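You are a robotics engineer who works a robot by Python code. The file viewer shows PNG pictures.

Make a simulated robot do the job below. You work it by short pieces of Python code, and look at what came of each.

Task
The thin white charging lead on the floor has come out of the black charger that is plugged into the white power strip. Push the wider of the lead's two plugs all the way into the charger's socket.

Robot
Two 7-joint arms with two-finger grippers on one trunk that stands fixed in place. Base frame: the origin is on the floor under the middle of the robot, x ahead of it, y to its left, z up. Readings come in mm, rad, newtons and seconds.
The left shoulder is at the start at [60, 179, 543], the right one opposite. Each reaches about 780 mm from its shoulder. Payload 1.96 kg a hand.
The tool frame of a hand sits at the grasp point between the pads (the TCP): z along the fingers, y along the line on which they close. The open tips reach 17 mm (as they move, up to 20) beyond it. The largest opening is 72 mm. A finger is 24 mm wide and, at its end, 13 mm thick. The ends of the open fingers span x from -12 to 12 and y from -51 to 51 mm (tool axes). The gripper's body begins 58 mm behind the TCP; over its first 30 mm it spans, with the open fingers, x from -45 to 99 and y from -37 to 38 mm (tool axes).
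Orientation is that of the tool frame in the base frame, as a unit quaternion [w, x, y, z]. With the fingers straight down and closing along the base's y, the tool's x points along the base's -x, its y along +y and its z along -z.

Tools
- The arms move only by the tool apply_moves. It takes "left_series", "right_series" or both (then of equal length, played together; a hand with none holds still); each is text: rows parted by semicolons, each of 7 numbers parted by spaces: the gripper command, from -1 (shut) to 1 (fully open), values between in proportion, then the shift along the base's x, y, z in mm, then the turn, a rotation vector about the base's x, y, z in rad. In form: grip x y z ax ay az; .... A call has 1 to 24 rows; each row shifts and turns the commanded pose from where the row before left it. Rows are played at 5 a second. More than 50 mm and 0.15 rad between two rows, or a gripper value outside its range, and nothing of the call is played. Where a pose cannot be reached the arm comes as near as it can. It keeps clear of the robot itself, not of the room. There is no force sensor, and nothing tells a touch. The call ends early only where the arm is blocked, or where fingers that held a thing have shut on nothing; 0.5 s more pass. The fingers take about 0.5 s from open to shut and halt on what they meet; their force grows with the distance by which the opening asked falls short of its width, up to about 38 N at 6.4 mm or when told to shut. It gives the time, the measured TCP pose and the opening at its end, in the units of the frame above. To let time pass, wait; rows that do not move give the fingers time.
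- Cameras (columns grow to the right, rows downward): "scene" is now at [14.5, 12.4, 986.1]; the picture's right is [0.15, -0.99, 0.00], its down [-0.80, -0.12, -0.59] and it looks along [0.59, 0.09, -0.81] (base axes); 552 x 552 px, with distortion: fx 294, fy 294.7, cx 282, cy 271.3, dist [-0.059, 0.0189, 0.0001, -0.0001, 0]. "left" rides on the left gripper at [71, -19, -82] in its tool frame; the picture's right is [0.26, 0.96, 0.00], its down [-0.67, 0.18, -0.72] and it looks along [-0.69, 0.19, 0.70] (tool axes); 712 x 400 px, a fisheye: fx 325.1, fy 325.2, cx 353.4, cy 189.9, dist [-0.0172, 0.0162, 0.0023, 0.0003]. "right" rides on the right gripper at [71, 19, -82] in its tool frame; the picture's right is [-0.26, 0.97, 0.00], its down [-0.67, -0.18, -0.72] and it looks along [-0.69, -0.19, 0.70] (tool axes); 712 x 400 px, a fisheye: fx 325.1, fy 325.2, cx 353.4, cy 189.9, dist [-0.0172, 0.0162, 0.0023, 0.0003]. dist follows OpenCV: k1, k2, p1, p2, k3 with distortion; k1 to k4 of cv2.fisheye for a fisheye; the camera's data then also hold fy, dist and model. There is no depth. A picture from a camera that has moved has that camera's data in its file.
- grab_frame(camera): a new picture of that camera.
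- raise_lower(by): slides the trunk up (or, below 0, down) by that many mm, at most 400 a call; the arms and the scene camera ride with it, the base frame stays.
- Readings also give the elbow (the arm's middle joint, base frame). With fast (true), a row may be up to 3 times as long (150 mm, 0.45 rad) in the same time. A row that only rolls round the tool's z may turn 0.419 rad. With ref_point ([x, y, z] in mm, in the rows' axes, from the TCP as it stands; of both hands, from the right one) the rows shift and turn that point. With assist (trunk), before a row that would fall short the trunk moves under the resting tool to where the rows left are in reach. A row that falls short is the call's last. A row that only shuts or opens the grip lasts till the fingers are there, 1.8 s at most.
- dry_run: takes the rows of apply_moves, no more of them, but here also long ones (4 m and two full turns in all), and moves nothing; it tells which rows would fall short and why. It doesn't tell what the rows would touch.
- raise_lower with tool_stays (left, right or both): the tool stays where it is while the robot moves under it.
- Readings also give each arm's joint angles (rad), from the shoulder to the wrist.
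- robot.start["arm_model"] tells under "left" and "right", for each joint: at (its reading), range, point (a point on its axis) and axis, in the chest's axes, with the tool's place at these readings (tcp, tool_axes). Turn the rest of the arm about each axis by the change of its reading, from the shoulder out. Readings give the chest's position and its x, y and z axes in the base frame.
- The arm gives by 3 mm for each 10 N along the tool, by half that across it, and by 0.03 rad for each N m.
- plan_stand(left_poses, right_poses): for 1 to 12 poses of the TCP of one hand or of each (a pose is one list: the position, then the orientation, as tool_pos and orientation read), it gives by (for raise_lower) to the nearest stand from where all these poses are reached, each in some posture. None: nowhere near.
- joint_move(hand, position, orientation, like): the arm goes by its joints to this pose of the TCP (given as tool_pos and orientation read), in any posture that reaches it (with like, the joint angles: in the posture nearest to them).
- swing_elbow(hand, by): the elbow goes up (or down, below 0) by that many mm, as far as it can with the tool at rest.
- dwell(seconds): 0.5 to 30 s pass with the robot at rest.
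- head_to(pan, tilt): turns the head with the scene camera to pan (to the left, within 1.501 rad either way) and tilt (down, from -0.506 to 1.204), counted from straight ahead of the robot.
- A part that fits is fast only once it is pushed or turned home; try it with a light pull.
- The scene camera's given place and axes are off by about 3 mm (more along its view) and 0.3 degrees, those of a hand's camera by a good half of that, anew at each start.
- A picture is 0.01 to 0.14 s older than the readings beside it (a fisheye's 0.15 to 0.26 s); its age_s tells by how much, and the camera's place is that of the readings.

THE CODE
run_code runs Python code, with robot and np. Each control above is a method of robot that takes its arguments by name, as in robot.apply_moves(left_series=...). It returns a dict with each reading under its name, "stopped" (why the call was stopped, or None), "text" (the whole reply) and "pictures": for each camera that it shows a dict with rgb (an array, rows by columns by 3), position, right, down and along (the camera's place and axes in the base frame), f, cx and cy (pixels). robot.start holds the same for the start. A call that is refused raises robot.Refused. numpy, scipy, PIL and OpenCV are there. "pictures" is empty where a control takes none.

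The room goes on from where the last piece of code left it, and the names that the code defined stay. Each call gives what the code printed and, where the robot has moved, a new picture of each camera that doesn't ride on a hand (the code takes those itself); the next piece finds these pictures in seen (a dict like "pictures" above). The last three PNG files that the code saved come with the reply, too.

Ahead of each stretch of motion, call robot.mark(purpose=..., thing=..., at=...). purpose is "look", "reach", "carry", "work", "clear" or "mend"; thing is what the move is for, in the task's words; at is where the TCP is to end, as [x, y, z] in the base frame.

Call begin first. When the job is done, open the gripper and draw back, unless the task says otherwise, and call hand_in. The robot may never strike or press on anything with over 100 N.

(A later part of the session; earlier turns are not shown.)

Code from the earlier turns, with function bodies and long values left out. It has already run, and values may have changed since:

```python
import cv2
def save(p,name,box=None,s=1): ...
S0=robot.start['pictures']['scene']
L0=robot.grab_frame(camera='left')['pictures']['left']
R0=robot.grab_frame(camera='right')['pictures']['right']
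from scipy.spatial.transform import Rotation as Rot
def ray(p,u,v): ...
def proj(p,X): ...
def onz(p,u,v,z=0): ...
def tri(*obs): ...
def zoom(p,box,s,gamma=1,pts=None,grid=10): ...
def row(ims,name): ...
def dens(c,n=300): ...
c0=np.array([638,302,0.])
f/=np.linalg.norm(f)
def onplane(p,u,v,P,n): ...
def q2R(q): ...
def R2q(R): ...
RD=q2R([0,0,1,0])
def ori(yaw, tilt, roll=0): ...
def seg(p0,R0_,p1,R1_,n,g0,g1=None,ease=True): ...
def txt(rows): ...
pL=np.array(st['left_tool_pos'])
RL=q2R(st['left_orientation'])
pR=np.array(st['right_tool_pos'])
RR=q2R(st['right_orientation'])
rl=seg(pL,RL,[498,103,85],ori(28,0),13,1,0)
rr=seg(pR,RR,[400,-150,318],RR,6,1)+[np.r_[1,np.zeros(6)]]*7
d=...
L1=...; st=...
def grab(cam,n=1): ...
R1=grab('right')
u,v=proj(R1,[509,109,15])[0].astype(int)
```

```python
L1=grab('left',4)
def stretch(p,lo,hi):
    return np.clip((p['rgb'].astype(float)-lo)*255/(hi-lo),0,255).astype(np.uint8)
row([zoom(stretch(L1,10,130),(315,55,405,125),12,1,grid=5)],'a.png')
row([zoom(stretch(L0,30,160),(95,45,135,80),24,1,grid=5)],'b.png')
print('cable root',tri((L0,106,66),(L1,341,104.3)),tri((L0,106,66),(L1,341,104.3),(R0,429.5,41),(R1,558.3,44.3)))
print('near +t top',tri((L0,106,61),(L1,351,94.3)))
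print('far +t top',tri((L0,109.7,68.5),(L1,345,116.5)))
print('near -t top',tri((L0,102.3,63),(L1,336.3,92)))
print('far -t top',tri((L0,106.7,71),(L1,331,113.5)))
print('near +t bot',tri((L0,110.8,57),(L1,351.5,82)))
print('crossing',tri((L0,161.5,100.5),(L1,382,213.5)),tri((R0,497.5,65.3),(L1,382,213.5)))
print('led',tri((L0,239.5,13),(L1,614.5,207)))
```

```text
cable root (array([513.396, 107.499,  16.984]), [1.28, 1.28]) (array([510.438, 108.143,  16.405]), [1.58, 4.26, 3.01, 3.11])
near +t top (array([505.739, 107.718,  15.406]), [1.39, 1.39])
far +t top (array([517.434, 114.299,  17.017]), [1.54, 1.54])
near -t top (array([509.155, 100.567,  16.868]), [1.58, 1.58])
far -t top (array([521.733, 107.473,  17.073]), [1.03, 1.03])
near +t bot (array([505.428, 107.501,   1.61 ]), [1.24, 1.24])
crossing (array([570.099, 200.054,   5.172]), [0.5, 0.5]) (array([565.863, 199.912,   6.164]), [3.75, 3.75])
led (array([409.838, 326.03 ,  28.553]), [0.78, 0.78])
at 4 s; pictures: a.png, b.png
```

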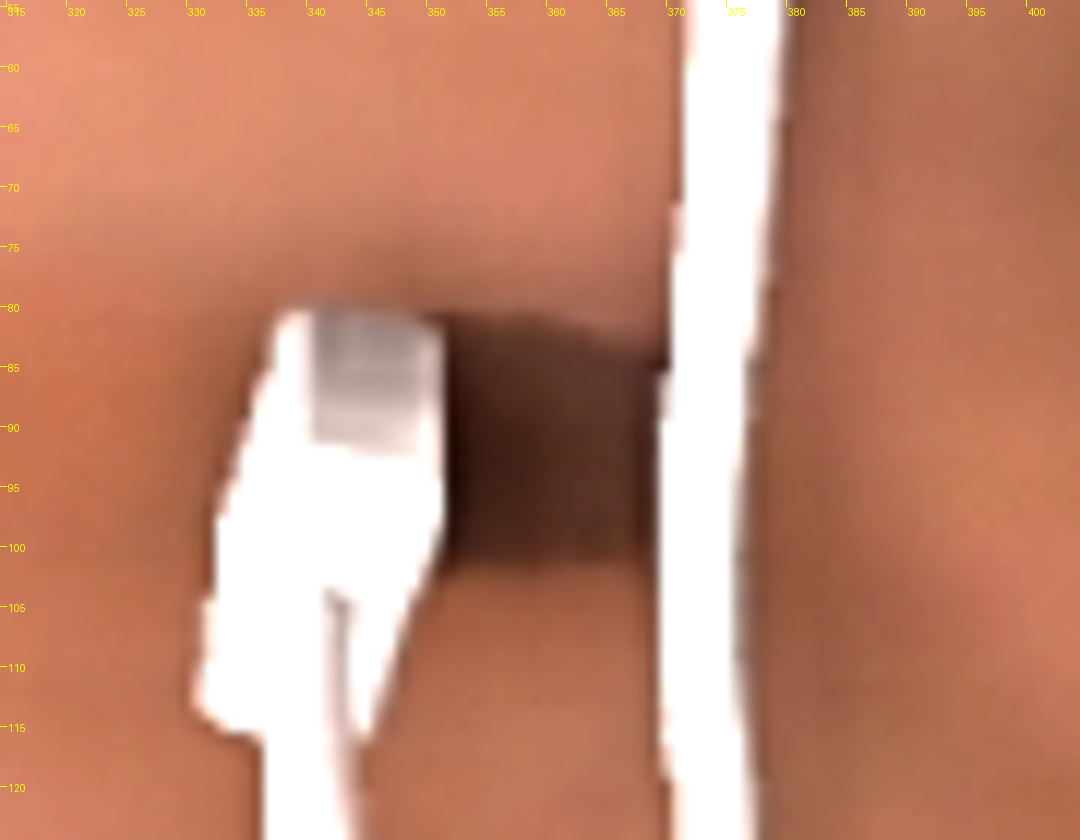

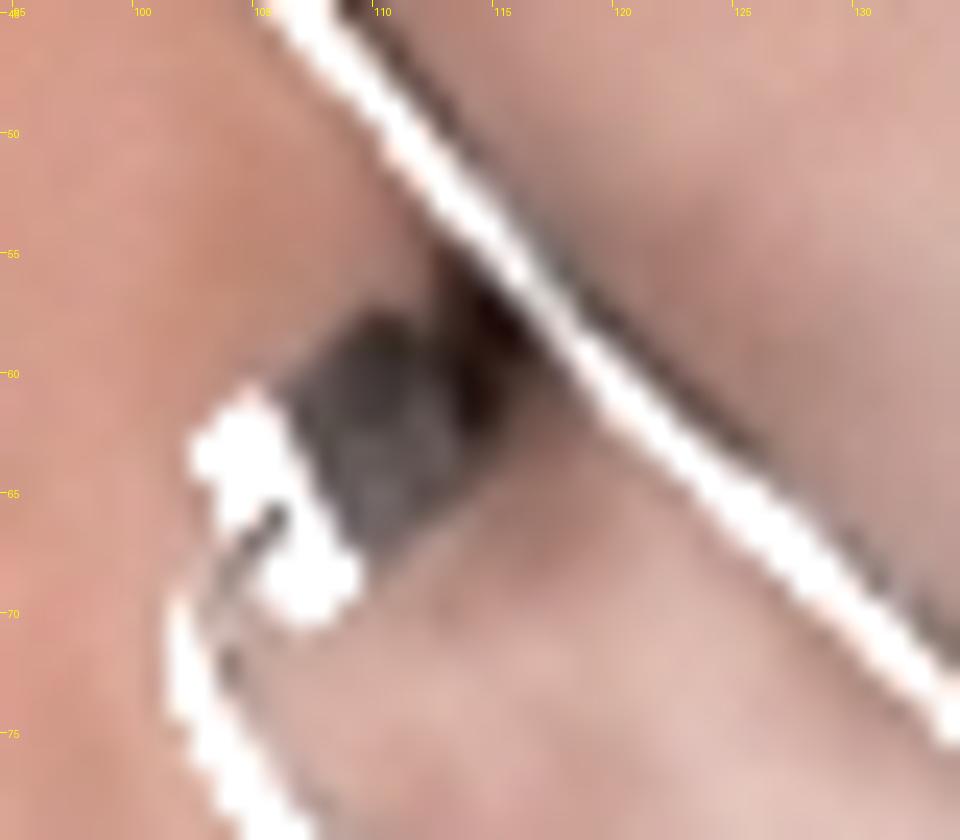

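```python
cs=np.array([onz(L1,*uv,16) for uv in [(336.3,92),(351,94.3),(345,116.5),(331,113.5)]]);print(cs,cs.mean(0))
w=(cs[2]+cs[3]-cs[0]-cs[1])/2;print(np.degrees(np.arctan2(w[1],w[0])),np.linalg.norm(w))
print(onz(L1,338,80,0),onz(L1,351.5,82,0))
cmdp=np.array([498,103,85.]);cmdR=ori(28,0)
tgt=np.r_[cs.mean(0)[:2]-np.array([.88,.47])*2,47]
robot.mark(purpose='reach',thing="the wider of the lead's two plugs",at=[float(tgt[0]),float(tgt[1]),28])
rl=seg(st['left_tool_pos'],cmdR,tgt,cmdR,4,0,-0.25)
st=robot.apply_moves(left_series=txt(rl));print(st['text']);print(tgt)
L2=grab('left',3);st2=st
save(L2,'l.png',s=2)
u,v=proj(L2,[512,108,10])[0].astype(int)
row([zoom(L2,(u-35,v-35,u+35,v+35),13,1,grid=5)],'a.png')
```

```text
[[511.25  101.22   16.   ]
 [506.986 107.86   16.   ]
 [519.639 115.119  16.   ]
 [523.438 108.111  16.   ]] [515.328 108.078  16.   ]
29.66641266108145 14.294348522982451
[511.628 101.843   0.   ] [507.332 108.362   0.   ]
time: 6.0
left_tool_pos: [514.6, 107.9, 46.6]
left_orientation: [0.001, -0.242, 0.97, 0.0]
left_width: 25.7
left_joint angles: [-0.243, 1.665, -0.154, 0.934, 0.29, 0.559, 0.499]
left_elbow: [319.8, 120.4, 482.9]
right_tool_pos: [400.4, -150.7, 319.0]
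right_orientation: [-0.001, 0.0, 1.0, -0.001]
right_width: 71.8
right_joint angles: [-0.07, 0.489, 0.016, 2.143, -0.016, 0.51, 0.098]
right_elbow: [215.1, -169.0, 764.6]
left joints allow a turn about the tool's z of: [4.014, -2.793]
trunk travel left (down, up): [-88.0, 902.0]
chest position: [0.9, 1.1, 542.2]
chest axes: [[1.0, 0.0, -0.0022], [0.0, 1.0, 0.0002], [0.0022, -0.0002, 1.0]]
head pan, tilt: [0.15, 0.934]
[513.568 107.138  47.   ]
at 6 s; pictures: scene, l.png, a.png
```

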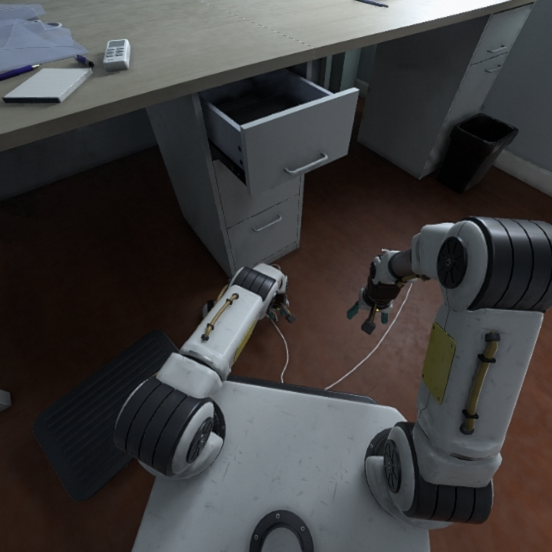

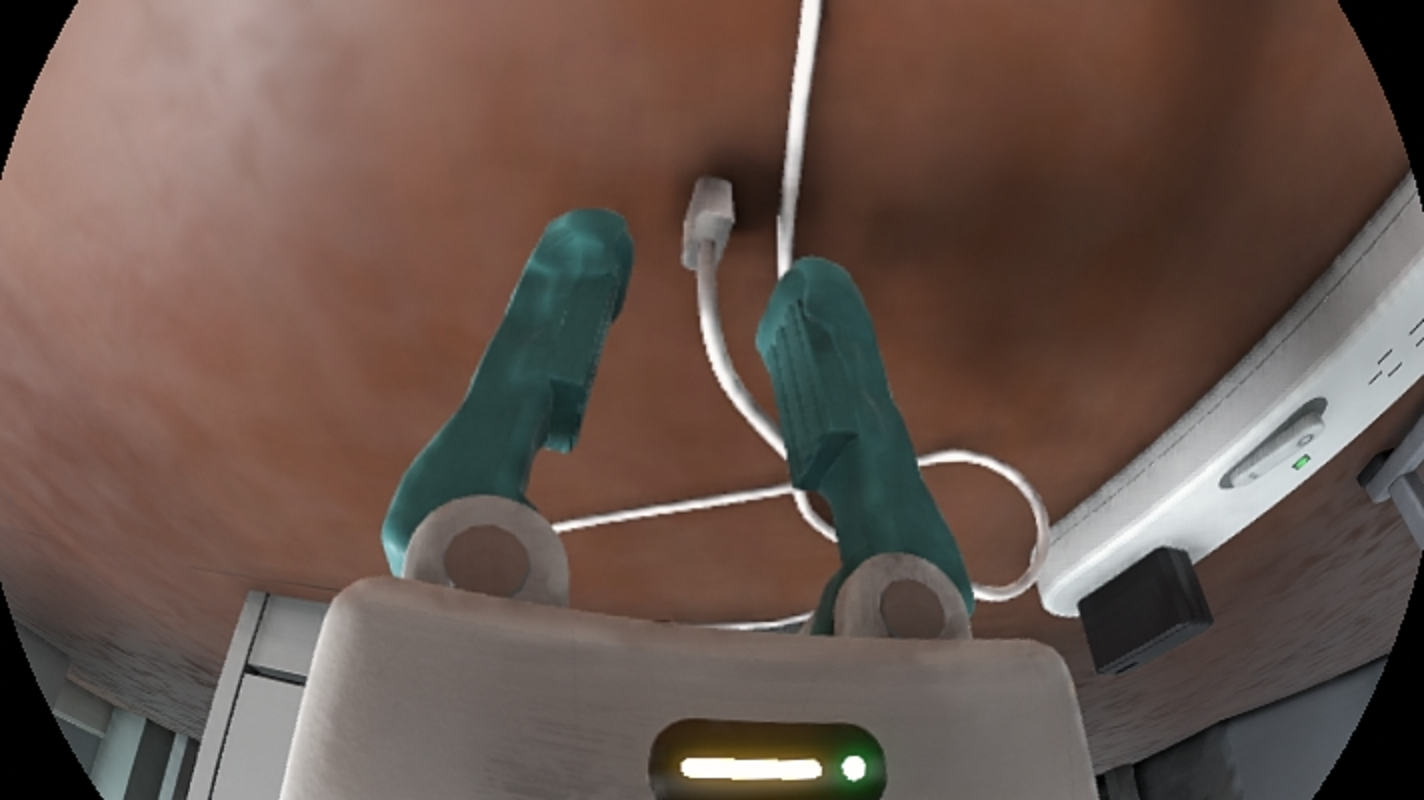

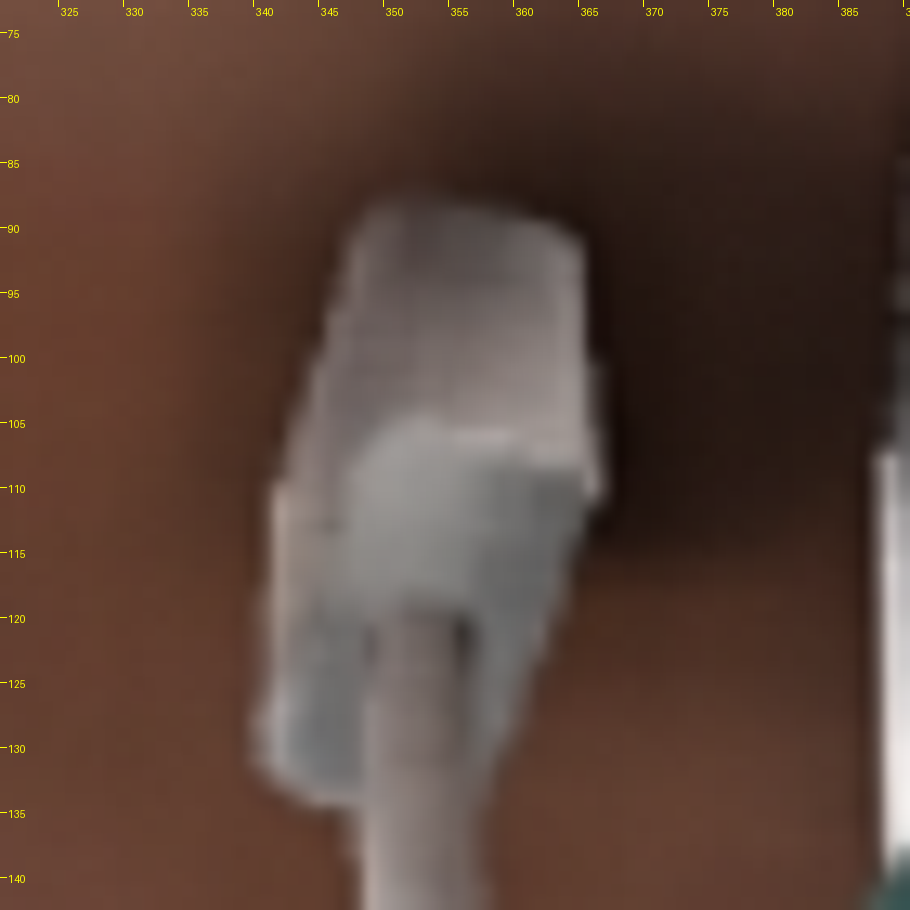

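```python
def ridge_row(p,v,u0,u1):
    a=p['rgb'][v,u0:u1].astype(float).min(1)**1.0;a=a-0.5*(a.max()+np.median(a));a[a<0]=0
    return (np.arange(u0,u1)*a).sum()/a.sum()
W=np.array([np.cos(np.radians(29.5)),np.sin(np.radians(29.5)),0]);T=np.array([-W[1],W[0],0]);C=np.array([515,108,0.])
def loc(X): X=X-C;return np.array([X@W,X@T,X[2]]).round(1)
print('L1',[loc(onz(L1,ridge_row(L1,v,362,390),v,1.7)) for v in (60,80,100,120)])
print('L2',[loc(onz(L2,ridge_row(L2,v,380,415),v,1.7)) for v in (50,70,90,110)])
print('L0',[loc(onz(L0,ridge_row(L0,v,u-6,u+7),v,1.7)) for u,v in ((107,45),(111,50),(123,65),(129,70),(134,75))])
print('R0',[loc(onz(R0,ridge_row(R0,v,u-8,u+9),v,1.7)) for u,v in ((418,15),(425,20),(432,25),(440,30),(449,35))])
print('R1',[loc(onz(R1,ridge_row(R1,v,u-6,u+7),v,1.7)) for u,v in ((551,20),(555,25),(559,30),(564,35),(569,40))])
for z in (14,17,20,23):
    print(z,[loc(onz(*o,z)) for o in [(L0,106,66),(L1,341,104.3),(L2,353,121),(R0,429.5,41),(R1,558.3,44.3)]])
print(tri((L1,341,104.3),(L2,353,121)))
row([zoom(stretch(L1,0,110),(510,240,585,315),9,1,grid=5),zoom(stretch(L2,0,110),(535,268,610,343),9,1,grid=5)],'a.png')
R2=grab('right',3)
row([zoom(R2,(520,5,620,85),12,.8,grid=5)],'b.png')
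```

```text
L1 [array([-24. ,  13.4,   1.7]), array([-11.7,  15.8,   1.7]), array([ 1.3, 18.5,  1.7]), array([14.8, 23.1,  1.7])]
L2 [array([-30. ,  12.8,   1.7]), array([-20.9,  14.8,   1.7]), array([-11.3,  17. ,   1.7]), array([-1. , 19.1,  1.7])]
L0 [array([-29.5,  10.9,   1.7]), array([-18.9,  13.5,   1.7]), array([13.7, 22.7,  1.7]), array([25.2, 27.2,  1.7]), array([36. , 30. ,  1.7])]
R0 [array([-36.1,  15.9,   1.7]), array([-25.5,  18.1,   1.7]), array([-14.8,  20.4,   1.7]), array([-3.8, 22.9,  1.7]), array([ 8.3, 26.9,  1.7])]
R1 [array([-36.6,  14.7,   1.7]), array([-26.4,  16.6,   1.7]), array([-15.9,  19. ,   1.7]), array([-5.1, 21.5,  1.7]), array([ 6.8, 25.4,  1.7])]
14 [array([-2.5, -1.6, 14. ]), array([ 1.5,  0.2, 14. ]), array([ 1.5,  1.2, 14. ]), array([-4.9,  4.6, 14. ]), array([-5.8,  3.5, 14. ])]
17 [array([-2.7,  1.4, 17. ]), array([-0.3, -0.1, 17. ]), array([-0.4,  0.7, 17. ]), array([-6.1,  4.8, 17. ]), array([-8. ,  2.6, 17. ])]
20 [array([-3. ,  4.5, 20. ]), array([-2. , -0.3, 20. ]), array([-2.4,  0.2, 20. ]), array([-7.4,  5. , 20. ]), array([-10.1,   1.7,  20. ])]
23 [array([-3.3,  7.5, 23. ]), array([-3.8, -0.6, 23. ]), array([-4.3, -0.2, 23. ]), array([-8.6,  5.2, 23. ]), array([-12.2,   0.7,  23. ])]
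(array([511.475, 105.443,  23.485]), [0.3, 0.3])
at 6 s; pictures: a.png, b.png
```

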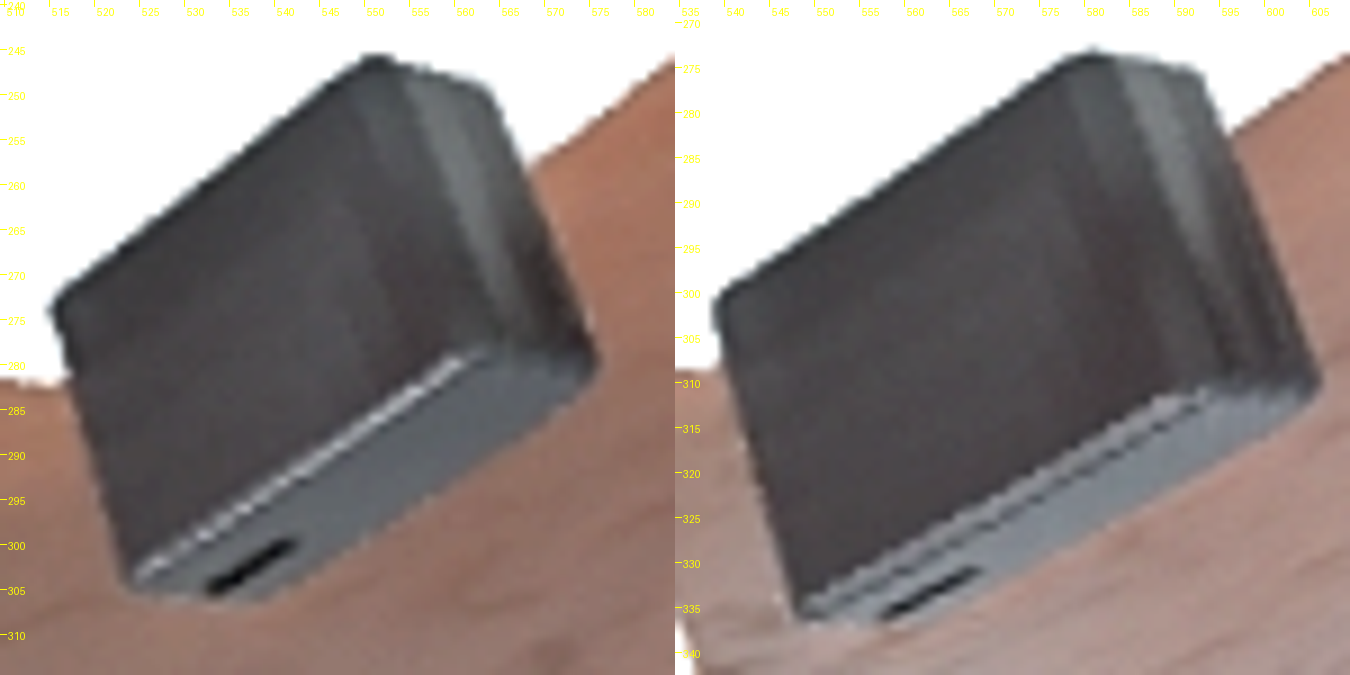

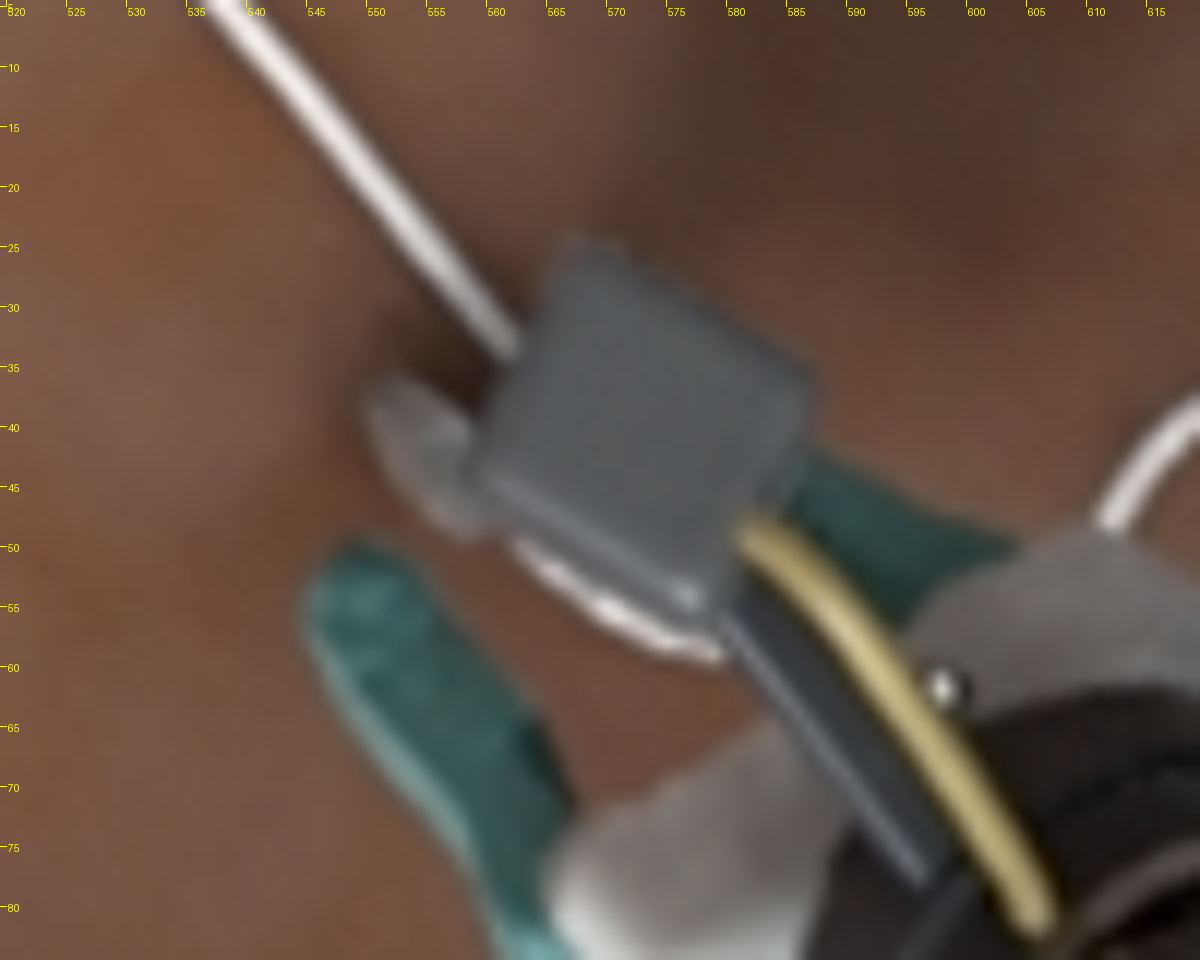

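```python
def tool2w(s,X): return q2R(s['left_orientation']).apply(X)+np.array(s['left_tool_pos'])
def w2tool(s,X): return q2R(s['left_orientation']).inv().apply(np.array(X)-np.array(s['left_tool_pos']))
g=[[x,y,z] for x in (-10,-5,0,5,10) for z in (-15,-10,-5,0,5,10,15,20) for y in (12.85,-12.85)]
row([zoom(L2,(250,85,460,260),6,.6,pts=proj(L2,tool2w(st2,g)))],'a.png')
cs2=np.array([onz(L2,*uv,15) for uv in [(347,104),(366.8,108.5),(357.5,137),(339.5,132.5)]]);print(cs2,cs2.mean(0),w2tool(st2,cs2.mean(0)))
w=(cs2[2]+cs2[3]-cs2[0]-cs2[1])/2;print(np.degrees(np.arctan2(w[1],w[0])),np.linalg.norm(w))
print(tri((L1,537.3,302.5),(L2,563,333.7),(R0,613,36)))
print(tri((L1,532.5,305),(R0,613.5,41)),tri((L1,542,300),(R0,612.5,32)))
```

```text
[[510.836 101.845  15.   ]
 [506.888 109.154  15.   ]
 [519.997 116.436  15.   ]
 [523.535 109.133  15.   ]] [515.314 109.142  15.   ] [-1.152  0.776 31.602]
29.448600789226465 14.819236123648285
(array([510.944, 349.593,  64.825]), [2.41, 1.81, 4.2])
(array([516.684, 352.103,  63.977]), [2.59, 2.59]) (array([504.629, 348.072,  64.511]), [3.42, 3.42])
at 6 s; pictures: a.png
```

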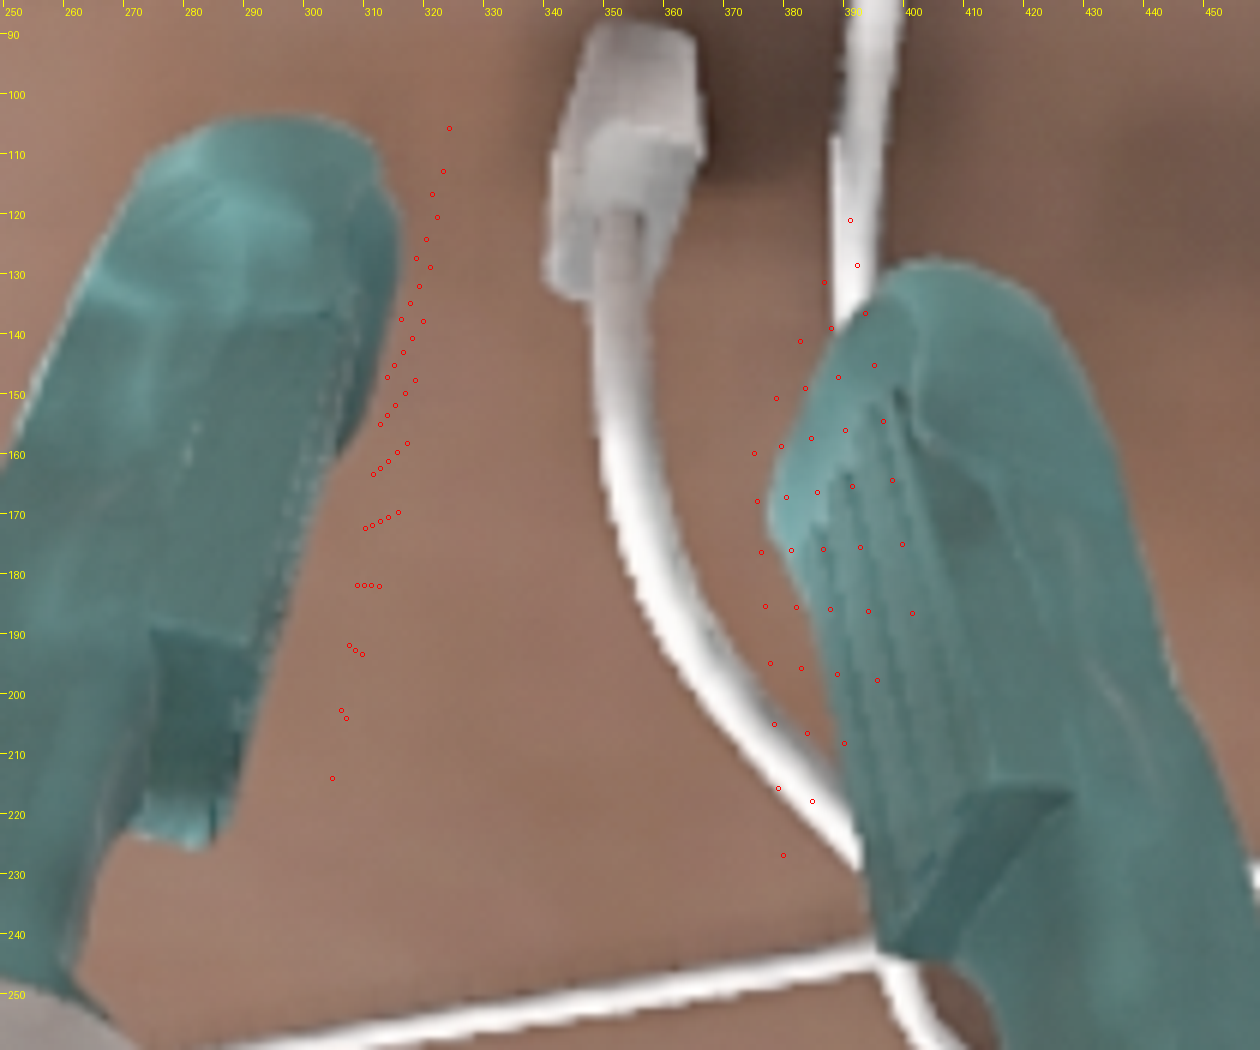

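```python
tgt=np.array([515.0,109.5,22.3])
robot.mark(purpose='reach',thing="the wider of the lead's two plugs",at=tgt.tolist())
rl=seg(st['left_tool_pos'],cmdR,tgt,ori(29.5,0),4,-0.25,-0.5);cmdR=ori(29.5,0)
rl+=[np.r_[-0.7,np.zeros(6)],np.r_[-1,np.zeros(6)]]
st=robot.apply_moves(left_series=txt(rl));print(st['text'])
L3=grab('left',3);st3=st
row([zoom(L3,(280,95,440,235),7,.7)],'a.png')
```

```text
time: 8.3
left_tool_pos: [515.3, 111.8, 23.2]
left_orientation: [-0.001, -0.255, 0.967, 0.002]
left_width: 7.4
left_joint angles: [-0.234, 1.787, -0.169, 0.771, 0.291, 0.602, 0.543]
left_elbow: [311.2, 124.1, 453.0]
right_tool_pos: [400.4, -150.7, 319.0]
right_orientation: [-0.001, 0.0, 1.0, -0.001]
right_width: 71.8
right_joint angles: [-0.07, 0.489, 0.016, 2.143, -0.016, 0.51, 0.098]
right_elbow: [215.1, -169.0, 764.6]
left joints allow a turn about the tool's z of: [4.014, -2.618]
trunk travel left (down, up): [-88.0, 902.0]
chest position: [0.9, 1.1, 542.2]
chest axes: [[1.0, 0.0, -0.0022], [0.0, 1.0, 0.0002], [0.0022, -0.0002, 1.0]]
head pan, tilt: [0.15, 0.934]
at 8 s; pictures: scene, a.png
```

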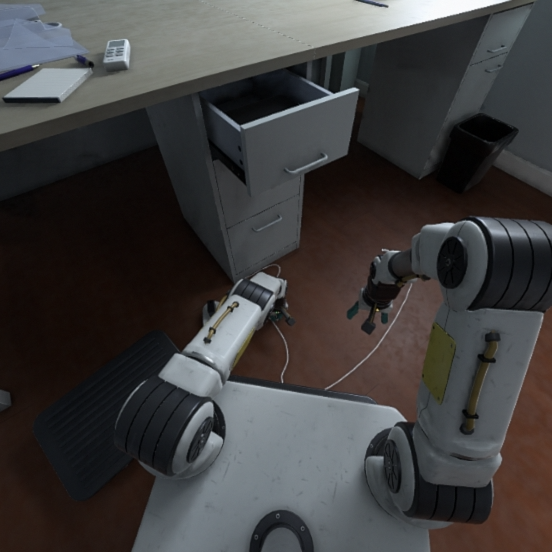

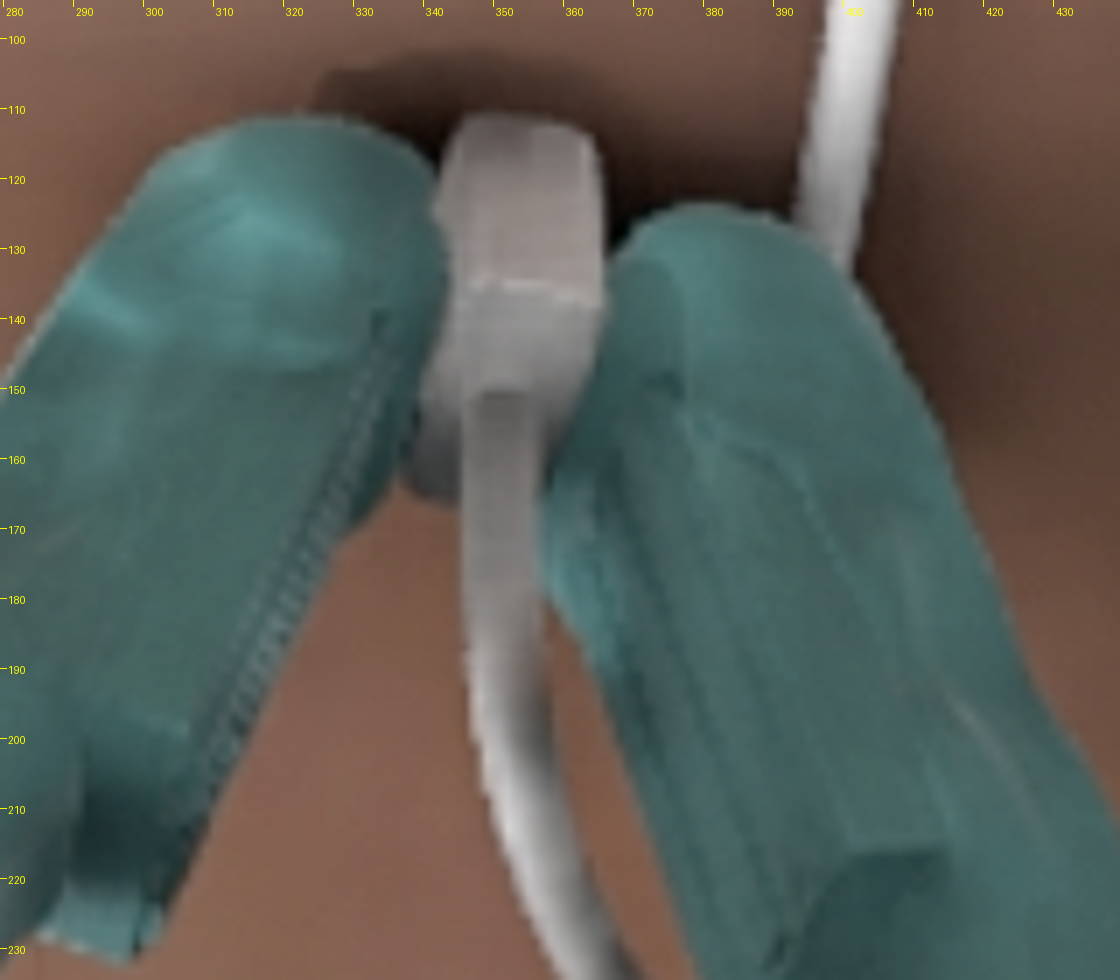

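```python
robot.mark(purpose='carry',thing="the wider plug, to the charger's socket",at=[511,350,105])
rl=seg([0,0,0],cmdR,[0,0,45],cmdR,5,-1)
st=robot.apply_moves(left_series=txt(rl));print(st['text'])
L4=grab('left',3);st4=st
row([zoom(L4,(280,70,440,210),7,.7)],'a.png')
save(L4,'l.png',s=2)
```

```text
time: 9.8
left_tool_pos: [515.9, 110.5, 65.9]
left_orientation: [-0.001, -0.255, 0.967, 0.002]
left_width: 7.4
left_joint angles: [-0.244, 1.587, -0.154, 1.023, 0.291, 0.553, 0.511]
left_elbow: [322.3, 117.9, 505.5]
right_tool_pos: [400.4, -150.7, 319.0]
right_orientation: [-0.001, 0.0, 1.0, -0.001]
right_width: 71.8
right_joint angles: [-0.07, 0.489, 0.016, 2.143, -0.016, 0.51, 0.098]
right_elbow: [215.1, -169.0, 764.6]
left joints allow a turn about the tool's z of: [4.189, -2.793]
trunk travel left (down, up): [-88.0, 902.0]
chest position: [0.9, 1.1, 542.2]
chest axes: [[1.0, 0.0, -0.0023], [0.0, 1.0, 0.0002], [0.0023, -0.0002, 1.0]]
head pan, tilt: [0.15, 0.934]
at 10 s; pictures: scene, a.png, l.png
```

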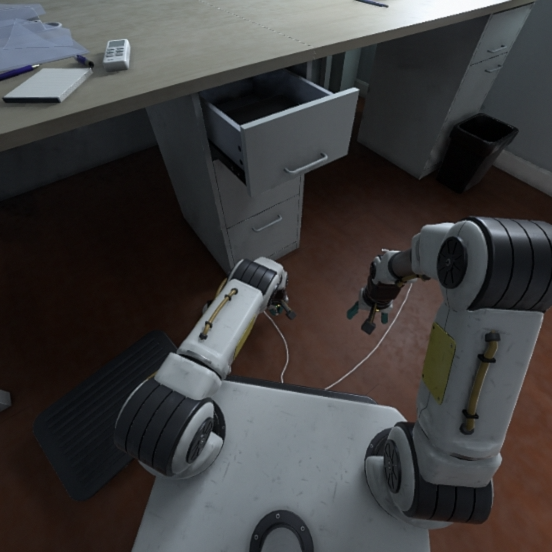

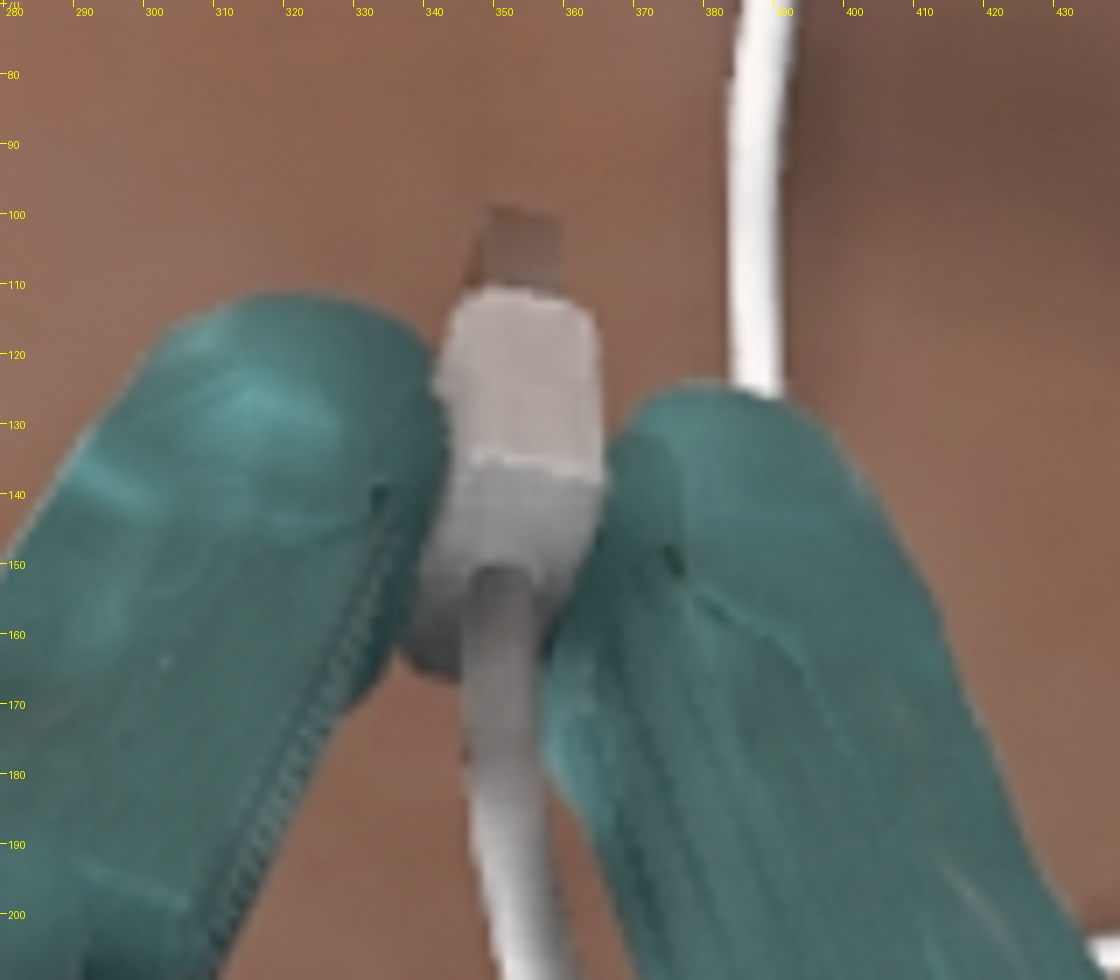

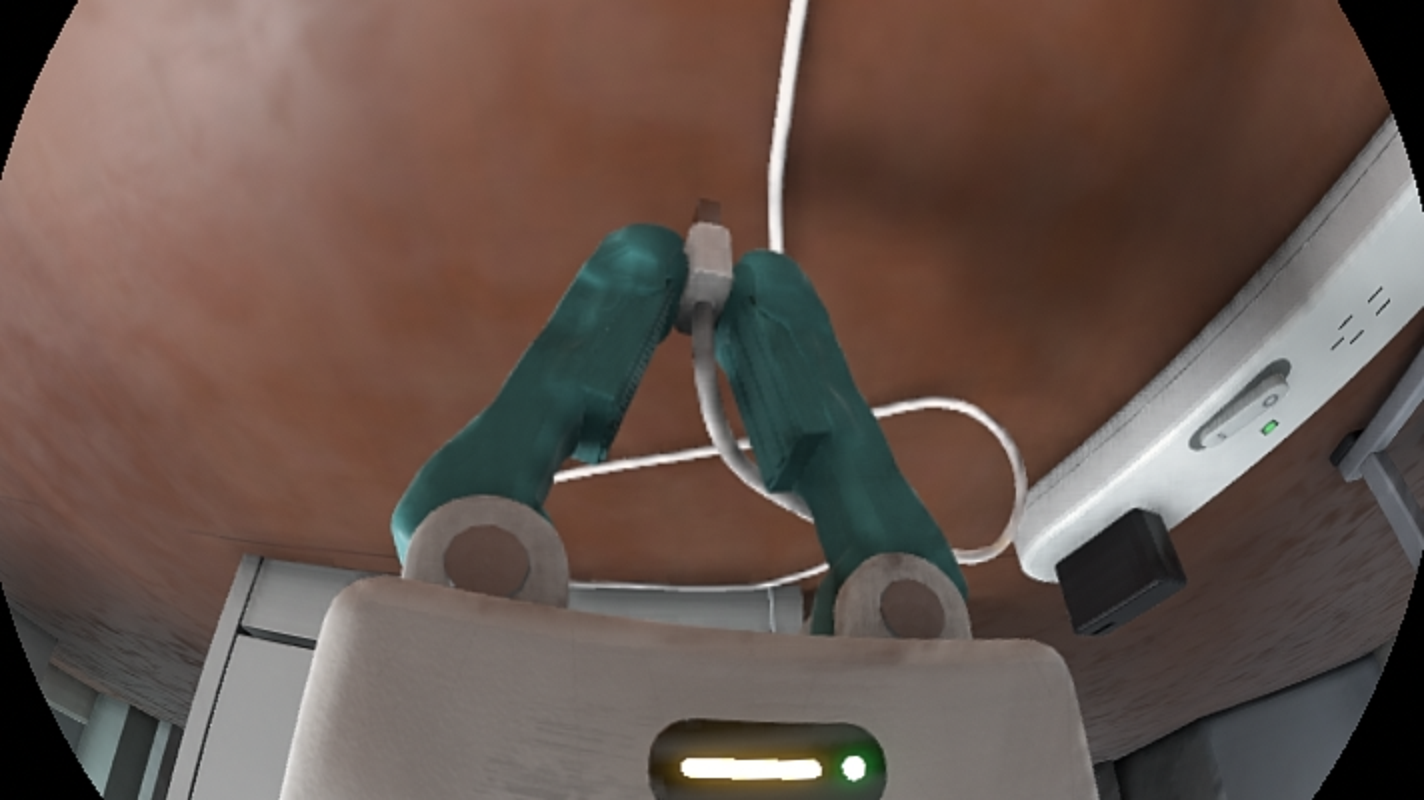

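```python
p0=np.array(st['left_tool_pos']);p1=np.array([512,285,124.])
n=9;s=np.linspace(0,1,n+1);s=0.5*s+0.5*(0.5-0.5*np.cos(np.pi*s))
P=np.array([[p0[0]+(p1[0]-p0[0])*a,p0[1]+(p1[1]-p0[1])*a,p0[2]+(p1[2]-p0[2])*(1-(1-a)**3)] for a in s])
rv=(ori(21,0)*cmdR.inv()).as_rotvec();cmdR=ori(21,0)
rl=[np.r_[-1,P[i+1]-P[i],rv*(s[i+1]-s[i])] for i in range(n)]
st=robot.apply_moves(left_series=txt(rl));print(st['text'])
L5=grab('left',3);st5=st
u,v=proj(L5,[500,345,65])[0].astype(int)
row([zoom(L5,(u-60,v-60,u+60,v+60),8,.6)],'a.png')
save(L5,'l.png',s=2)
```

```text
time: 12.0
left_tool_pos: [508.8, 286.9, 125.9]
left_orientation: [0.0, -0.183, 0.983, -0.001]
left_width: 7.4
left_joint angles: [0.169, 1.361, -0.093, 1.243, 0.182, 0.541, 0.021]
left_elbow: [324.1, 227.5, 566.5]
right_tool_pos: [400.4, -150.5, 319.1]
right_orientation: [-0.001, 0.0, 1.0, -0.002]
right_width: 71.8
right_joint angles: [-0.07, 0.489, 0.016, 2.143, -0.016, 0.51, 0.096]
right_elbow: [215.1, -169.0, 764.6]
left joints allow a turn about the tool's z of: [3.665, -3.491]
trunk travel left (down, up): [-88.0, 902.0]
chest position: [0.9, 1.4, 542.2]
chest axes: [[1.0, 0.0, -0.0023], [0.0, 1.0, -0.0004], [0.0023, 0.0004, 1.0]]
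head pan, tilt: [0.15, 0.934]
at 12 s; pictures: scene, a.png, l.png
```

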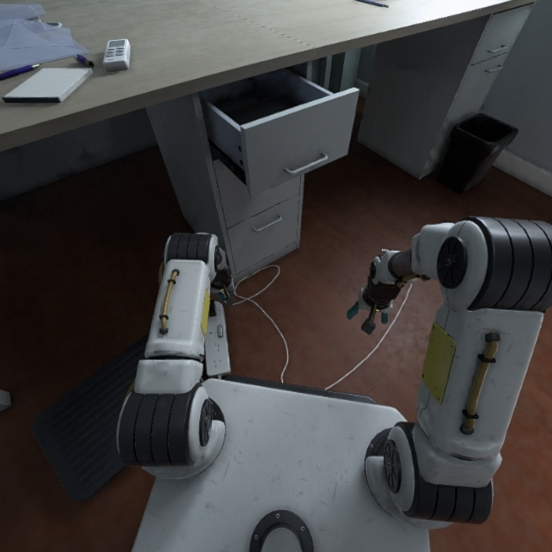

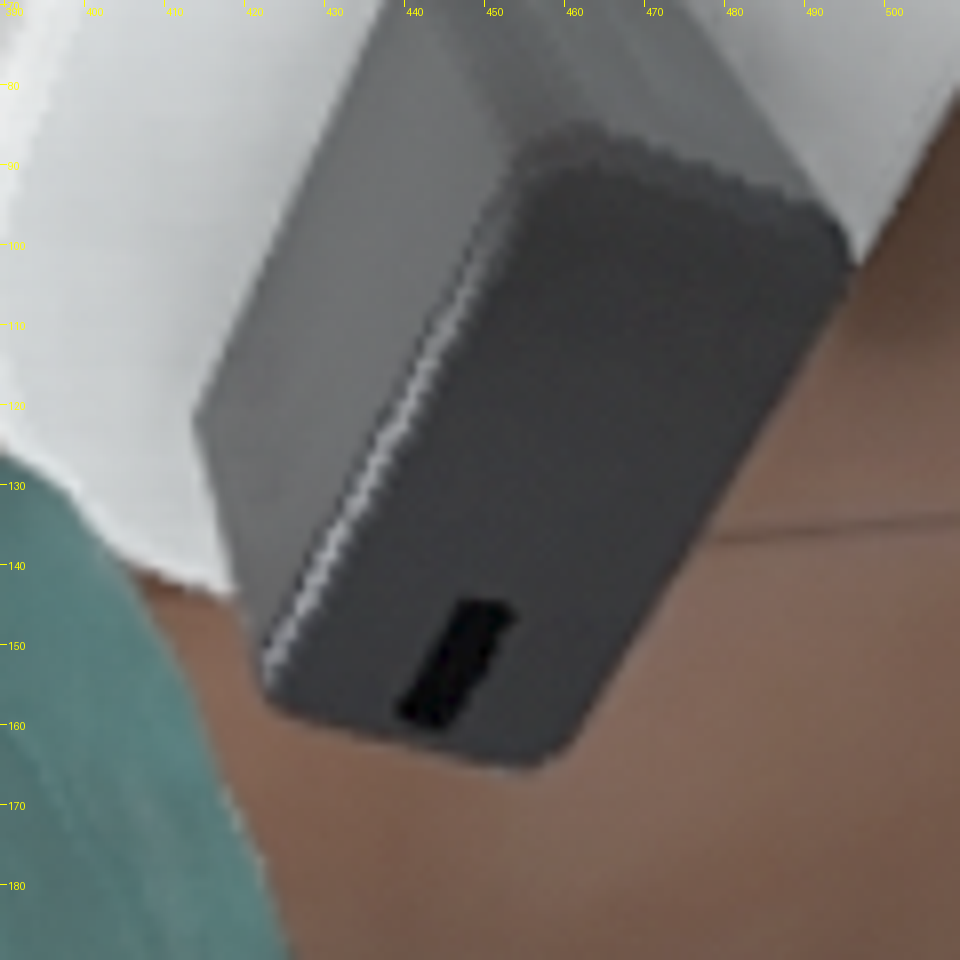

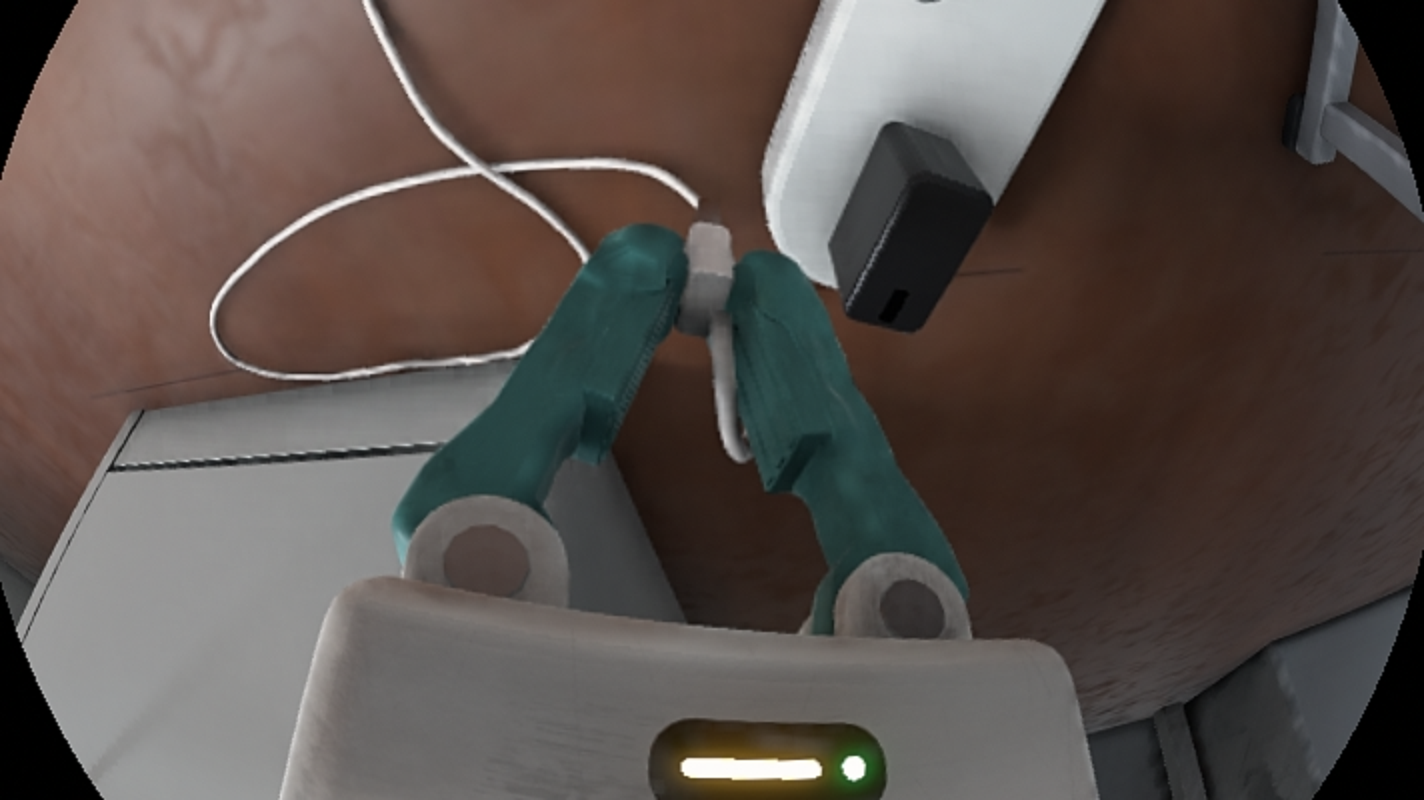

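```python
def darkc(p,u,v,r=12,thr=.5):
    a=p['rgb'][v-r:v+r+1,u-r:u+r+1].astype(float).mean(2)
    lo=a.min();hi=np.median(a);m=(a<lo+thr*(hi-lo)).astype(np.uint8)
    n,lab=cv2.connectedComponents(m);k=lab.ravel()[a.argmin()];m=cv2.dilate((lab==k).astype(np.uint8),np.ones((3,3)))
    w=np.clip((hi-a)/(hi-lo-1),0,1)*m;yy,xx=np.mgrid[v-r:v+r+1,u-r:u+r+1]
    return (w*xx).sum()/w.sum(),(w*yy).sum()/w.sum()
c5=darkc(L5,446,152);print(c5)
c4=proj(L4,[512,349,65])[0];print(c4)
print(tri((L5,*c5),(L1,537.3,302.5)),tri((L5,*c5),(L2,563,333.7)),tri((L5,*c5),(R0,613,36)))
k=np.array([onz(L5,*uv,64) for uv in [(447.3,143.5),(454.5,145.3),(445,161.3),(438.5,159.3)]]);print(k,k.mean(0))
for a,b in [((496,104),(461,162)),((447,106),(423.5,152)),((426,159),(454,165.7)),((464,90),(490,98.5))]:
    d=onz(L5,*b,64)-onz(L5,*a,64);print(np.degrees(np.arctan2(d[1],d[0])))
# plug in tool frame
def ontool(p,s,u,v,ax,val):
    o,d=ray(p,u,v);o=w2tool(s,o);d=q2R(s['left_orientation']).inv().apply(d);return o+d*(val-o[ax])/d[ax]
print('top',[ontool(L4,st4,*uv,2,8.5) for uv in [(344.5,134),(366.5,138),(335.5,164),(351,152.5)]])
print('bot',[ontool(L4,st4,*uv,2,23.2) for uv in [(344.5,110),(365,113)]])
print('tip',[ontool(L4,st4,*uv,2,35) for uv in [(348.7,98.3),(360,100.5)]])
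row([zoom(L4,(325,90,385,175),11,1,grid=5),zoom(L5,(325,90,385,175),11,1,grid=5)],'a.png')
row([zoom(stretch(L5,0,40),(425,130,470,175),16,1,grid=5)],'b.png')
```

```text
(np.float64(446.41066981255733), np.float64(152.68383798662995))
[552.458 313.462]
(array([514.322, 356.716,  62.627]), [0.68, 0.68]) (array([513.317, 355.47 ,  64.172]), [0.36, 0.36]) (array([533.08 , 396.715,  10.889]), [2.53, 2.53])
[[507.979 350.938  64.   ]
 [506.169 355.34   64.   ]
 [518.131 359.802  64.   ]
 [519.514 355.429  64.   ]] [512.948 355.377  64.   ]
20.766906738423277
21.0750250510793
111.34959401619855
112.62868918896446
top [array([ 7.811, -5.59 ,  8.5  ]), array([8.14 , 2.187, 8.5  ]), array([-6.353, -5.477,  8.5  ]), array([ 0.446, -1.33 ,  8.5  ])]
bot [array([ 8.385, -6.066, 23.2  ]), array([ 9.112,  1.788, 23.2  ])]
tip [array([ 7.26 , -4.278, 35.   ]), array([ 7.454,  0.479, 35.   ])]
at 12 s; pictures: a.png, b.png
```

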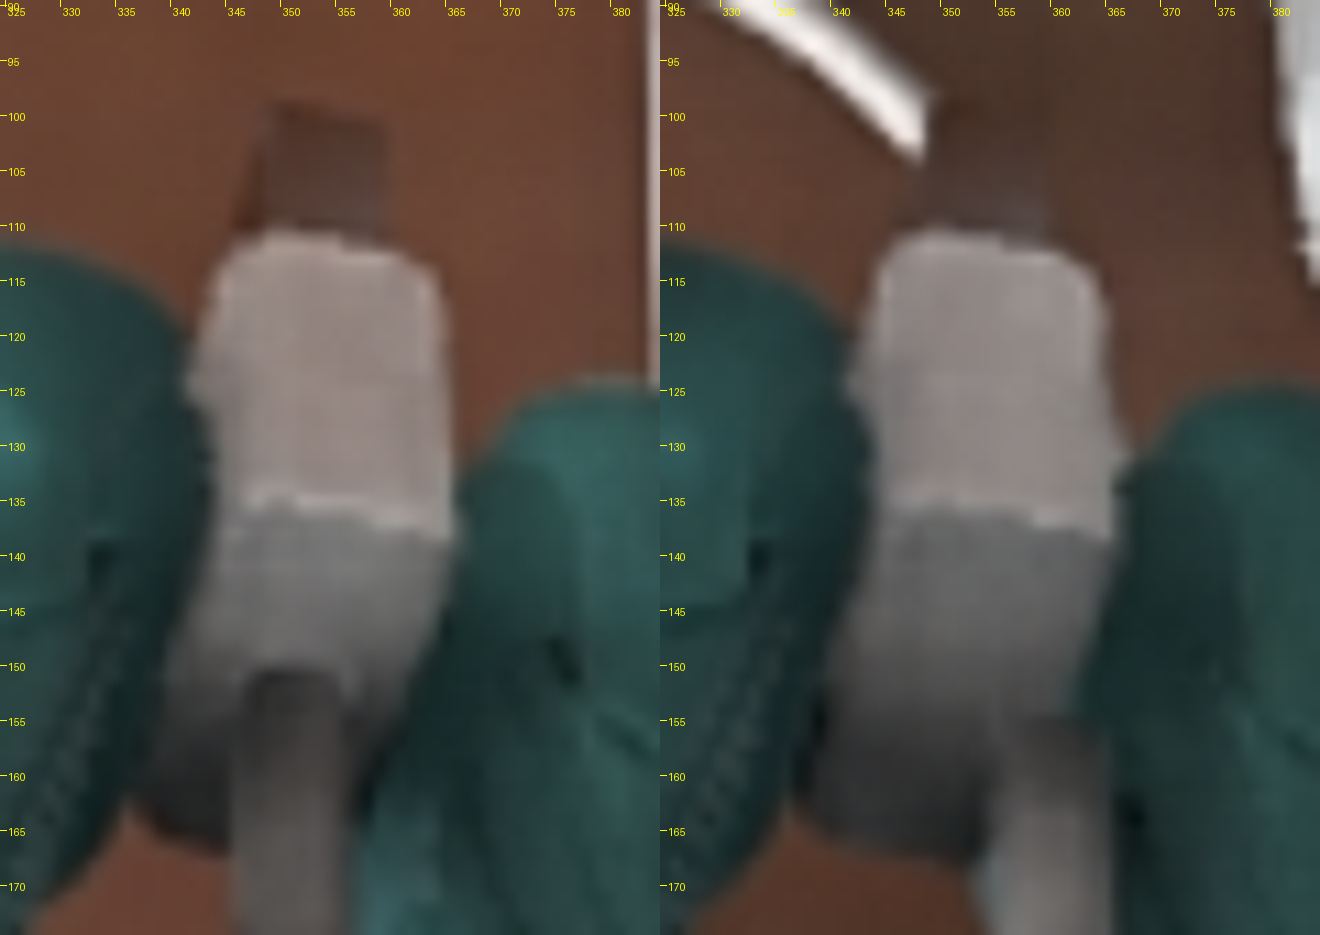

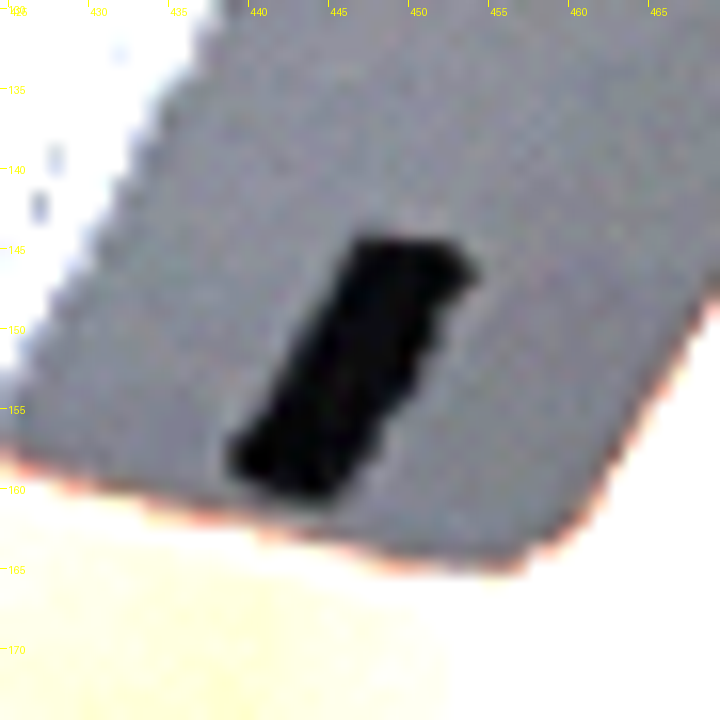

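```python
SK=np.array([513,355.4,64.]);TIP=np.array([1.35,-1.9,35])
tgt=SK+[0,0,11]-cmdR.apply(TIP);print(tgt)
robot.mark(purpose='carry',thing="the wider plug, to the charger's socket",at=tgt.round(1).tolist())
rl=seg(st['left_tool_pos'],cmdR,tgt,cmdR,6,-1)
st=robot.apply_moves(left_series=txt(rl));print(st['text'])
L6=grab('left',3);st6=st
row([zoom(L6,(310,60,400,175),9,.6,grid=5)],'a.png')
save(L6,'l.png',s=2)
```

```text
[513.579 357.658 110.   ]
time: 13.6
left_tool_pos: [515.5, 356.2, 109.0]
left_orientation: [0.0, -0.183, 0.983, -0.001]
left_width: 7.4
left_joint angles: [0.319, 1.504, -0.094, 0.993, 0.159, 0.648, -0.086]
left_elbow: [316.4, 267.5, 526.9]
right_tool_pos: [400.4, -150.4, 319.2]
right_orientation: [-0.001, 0.0, 1.0, -0.002]
right_width: 71.8
right_joint angles: [-0.07, 0.489, 0.016, 2.143, -0.016, 0.51, 0.098]
right_elbow: [215.1, -169.0, 764.6]
left joints allow a turn about the tool's z of: [3.316, -3.491]
trunk travel left (down, up): [-88.0, 902.0]
chest position: [0.9, 1.5, 542.2]
chest axes: [[1.0, 0.0, -0.0023], [0.0, 1.0, -0.0006], [0.0023, 0.0006, 1.0]]
head pan, tilt: [0.15, 0.934]
at 14 s; pictures: scene, a.png, l.png
```

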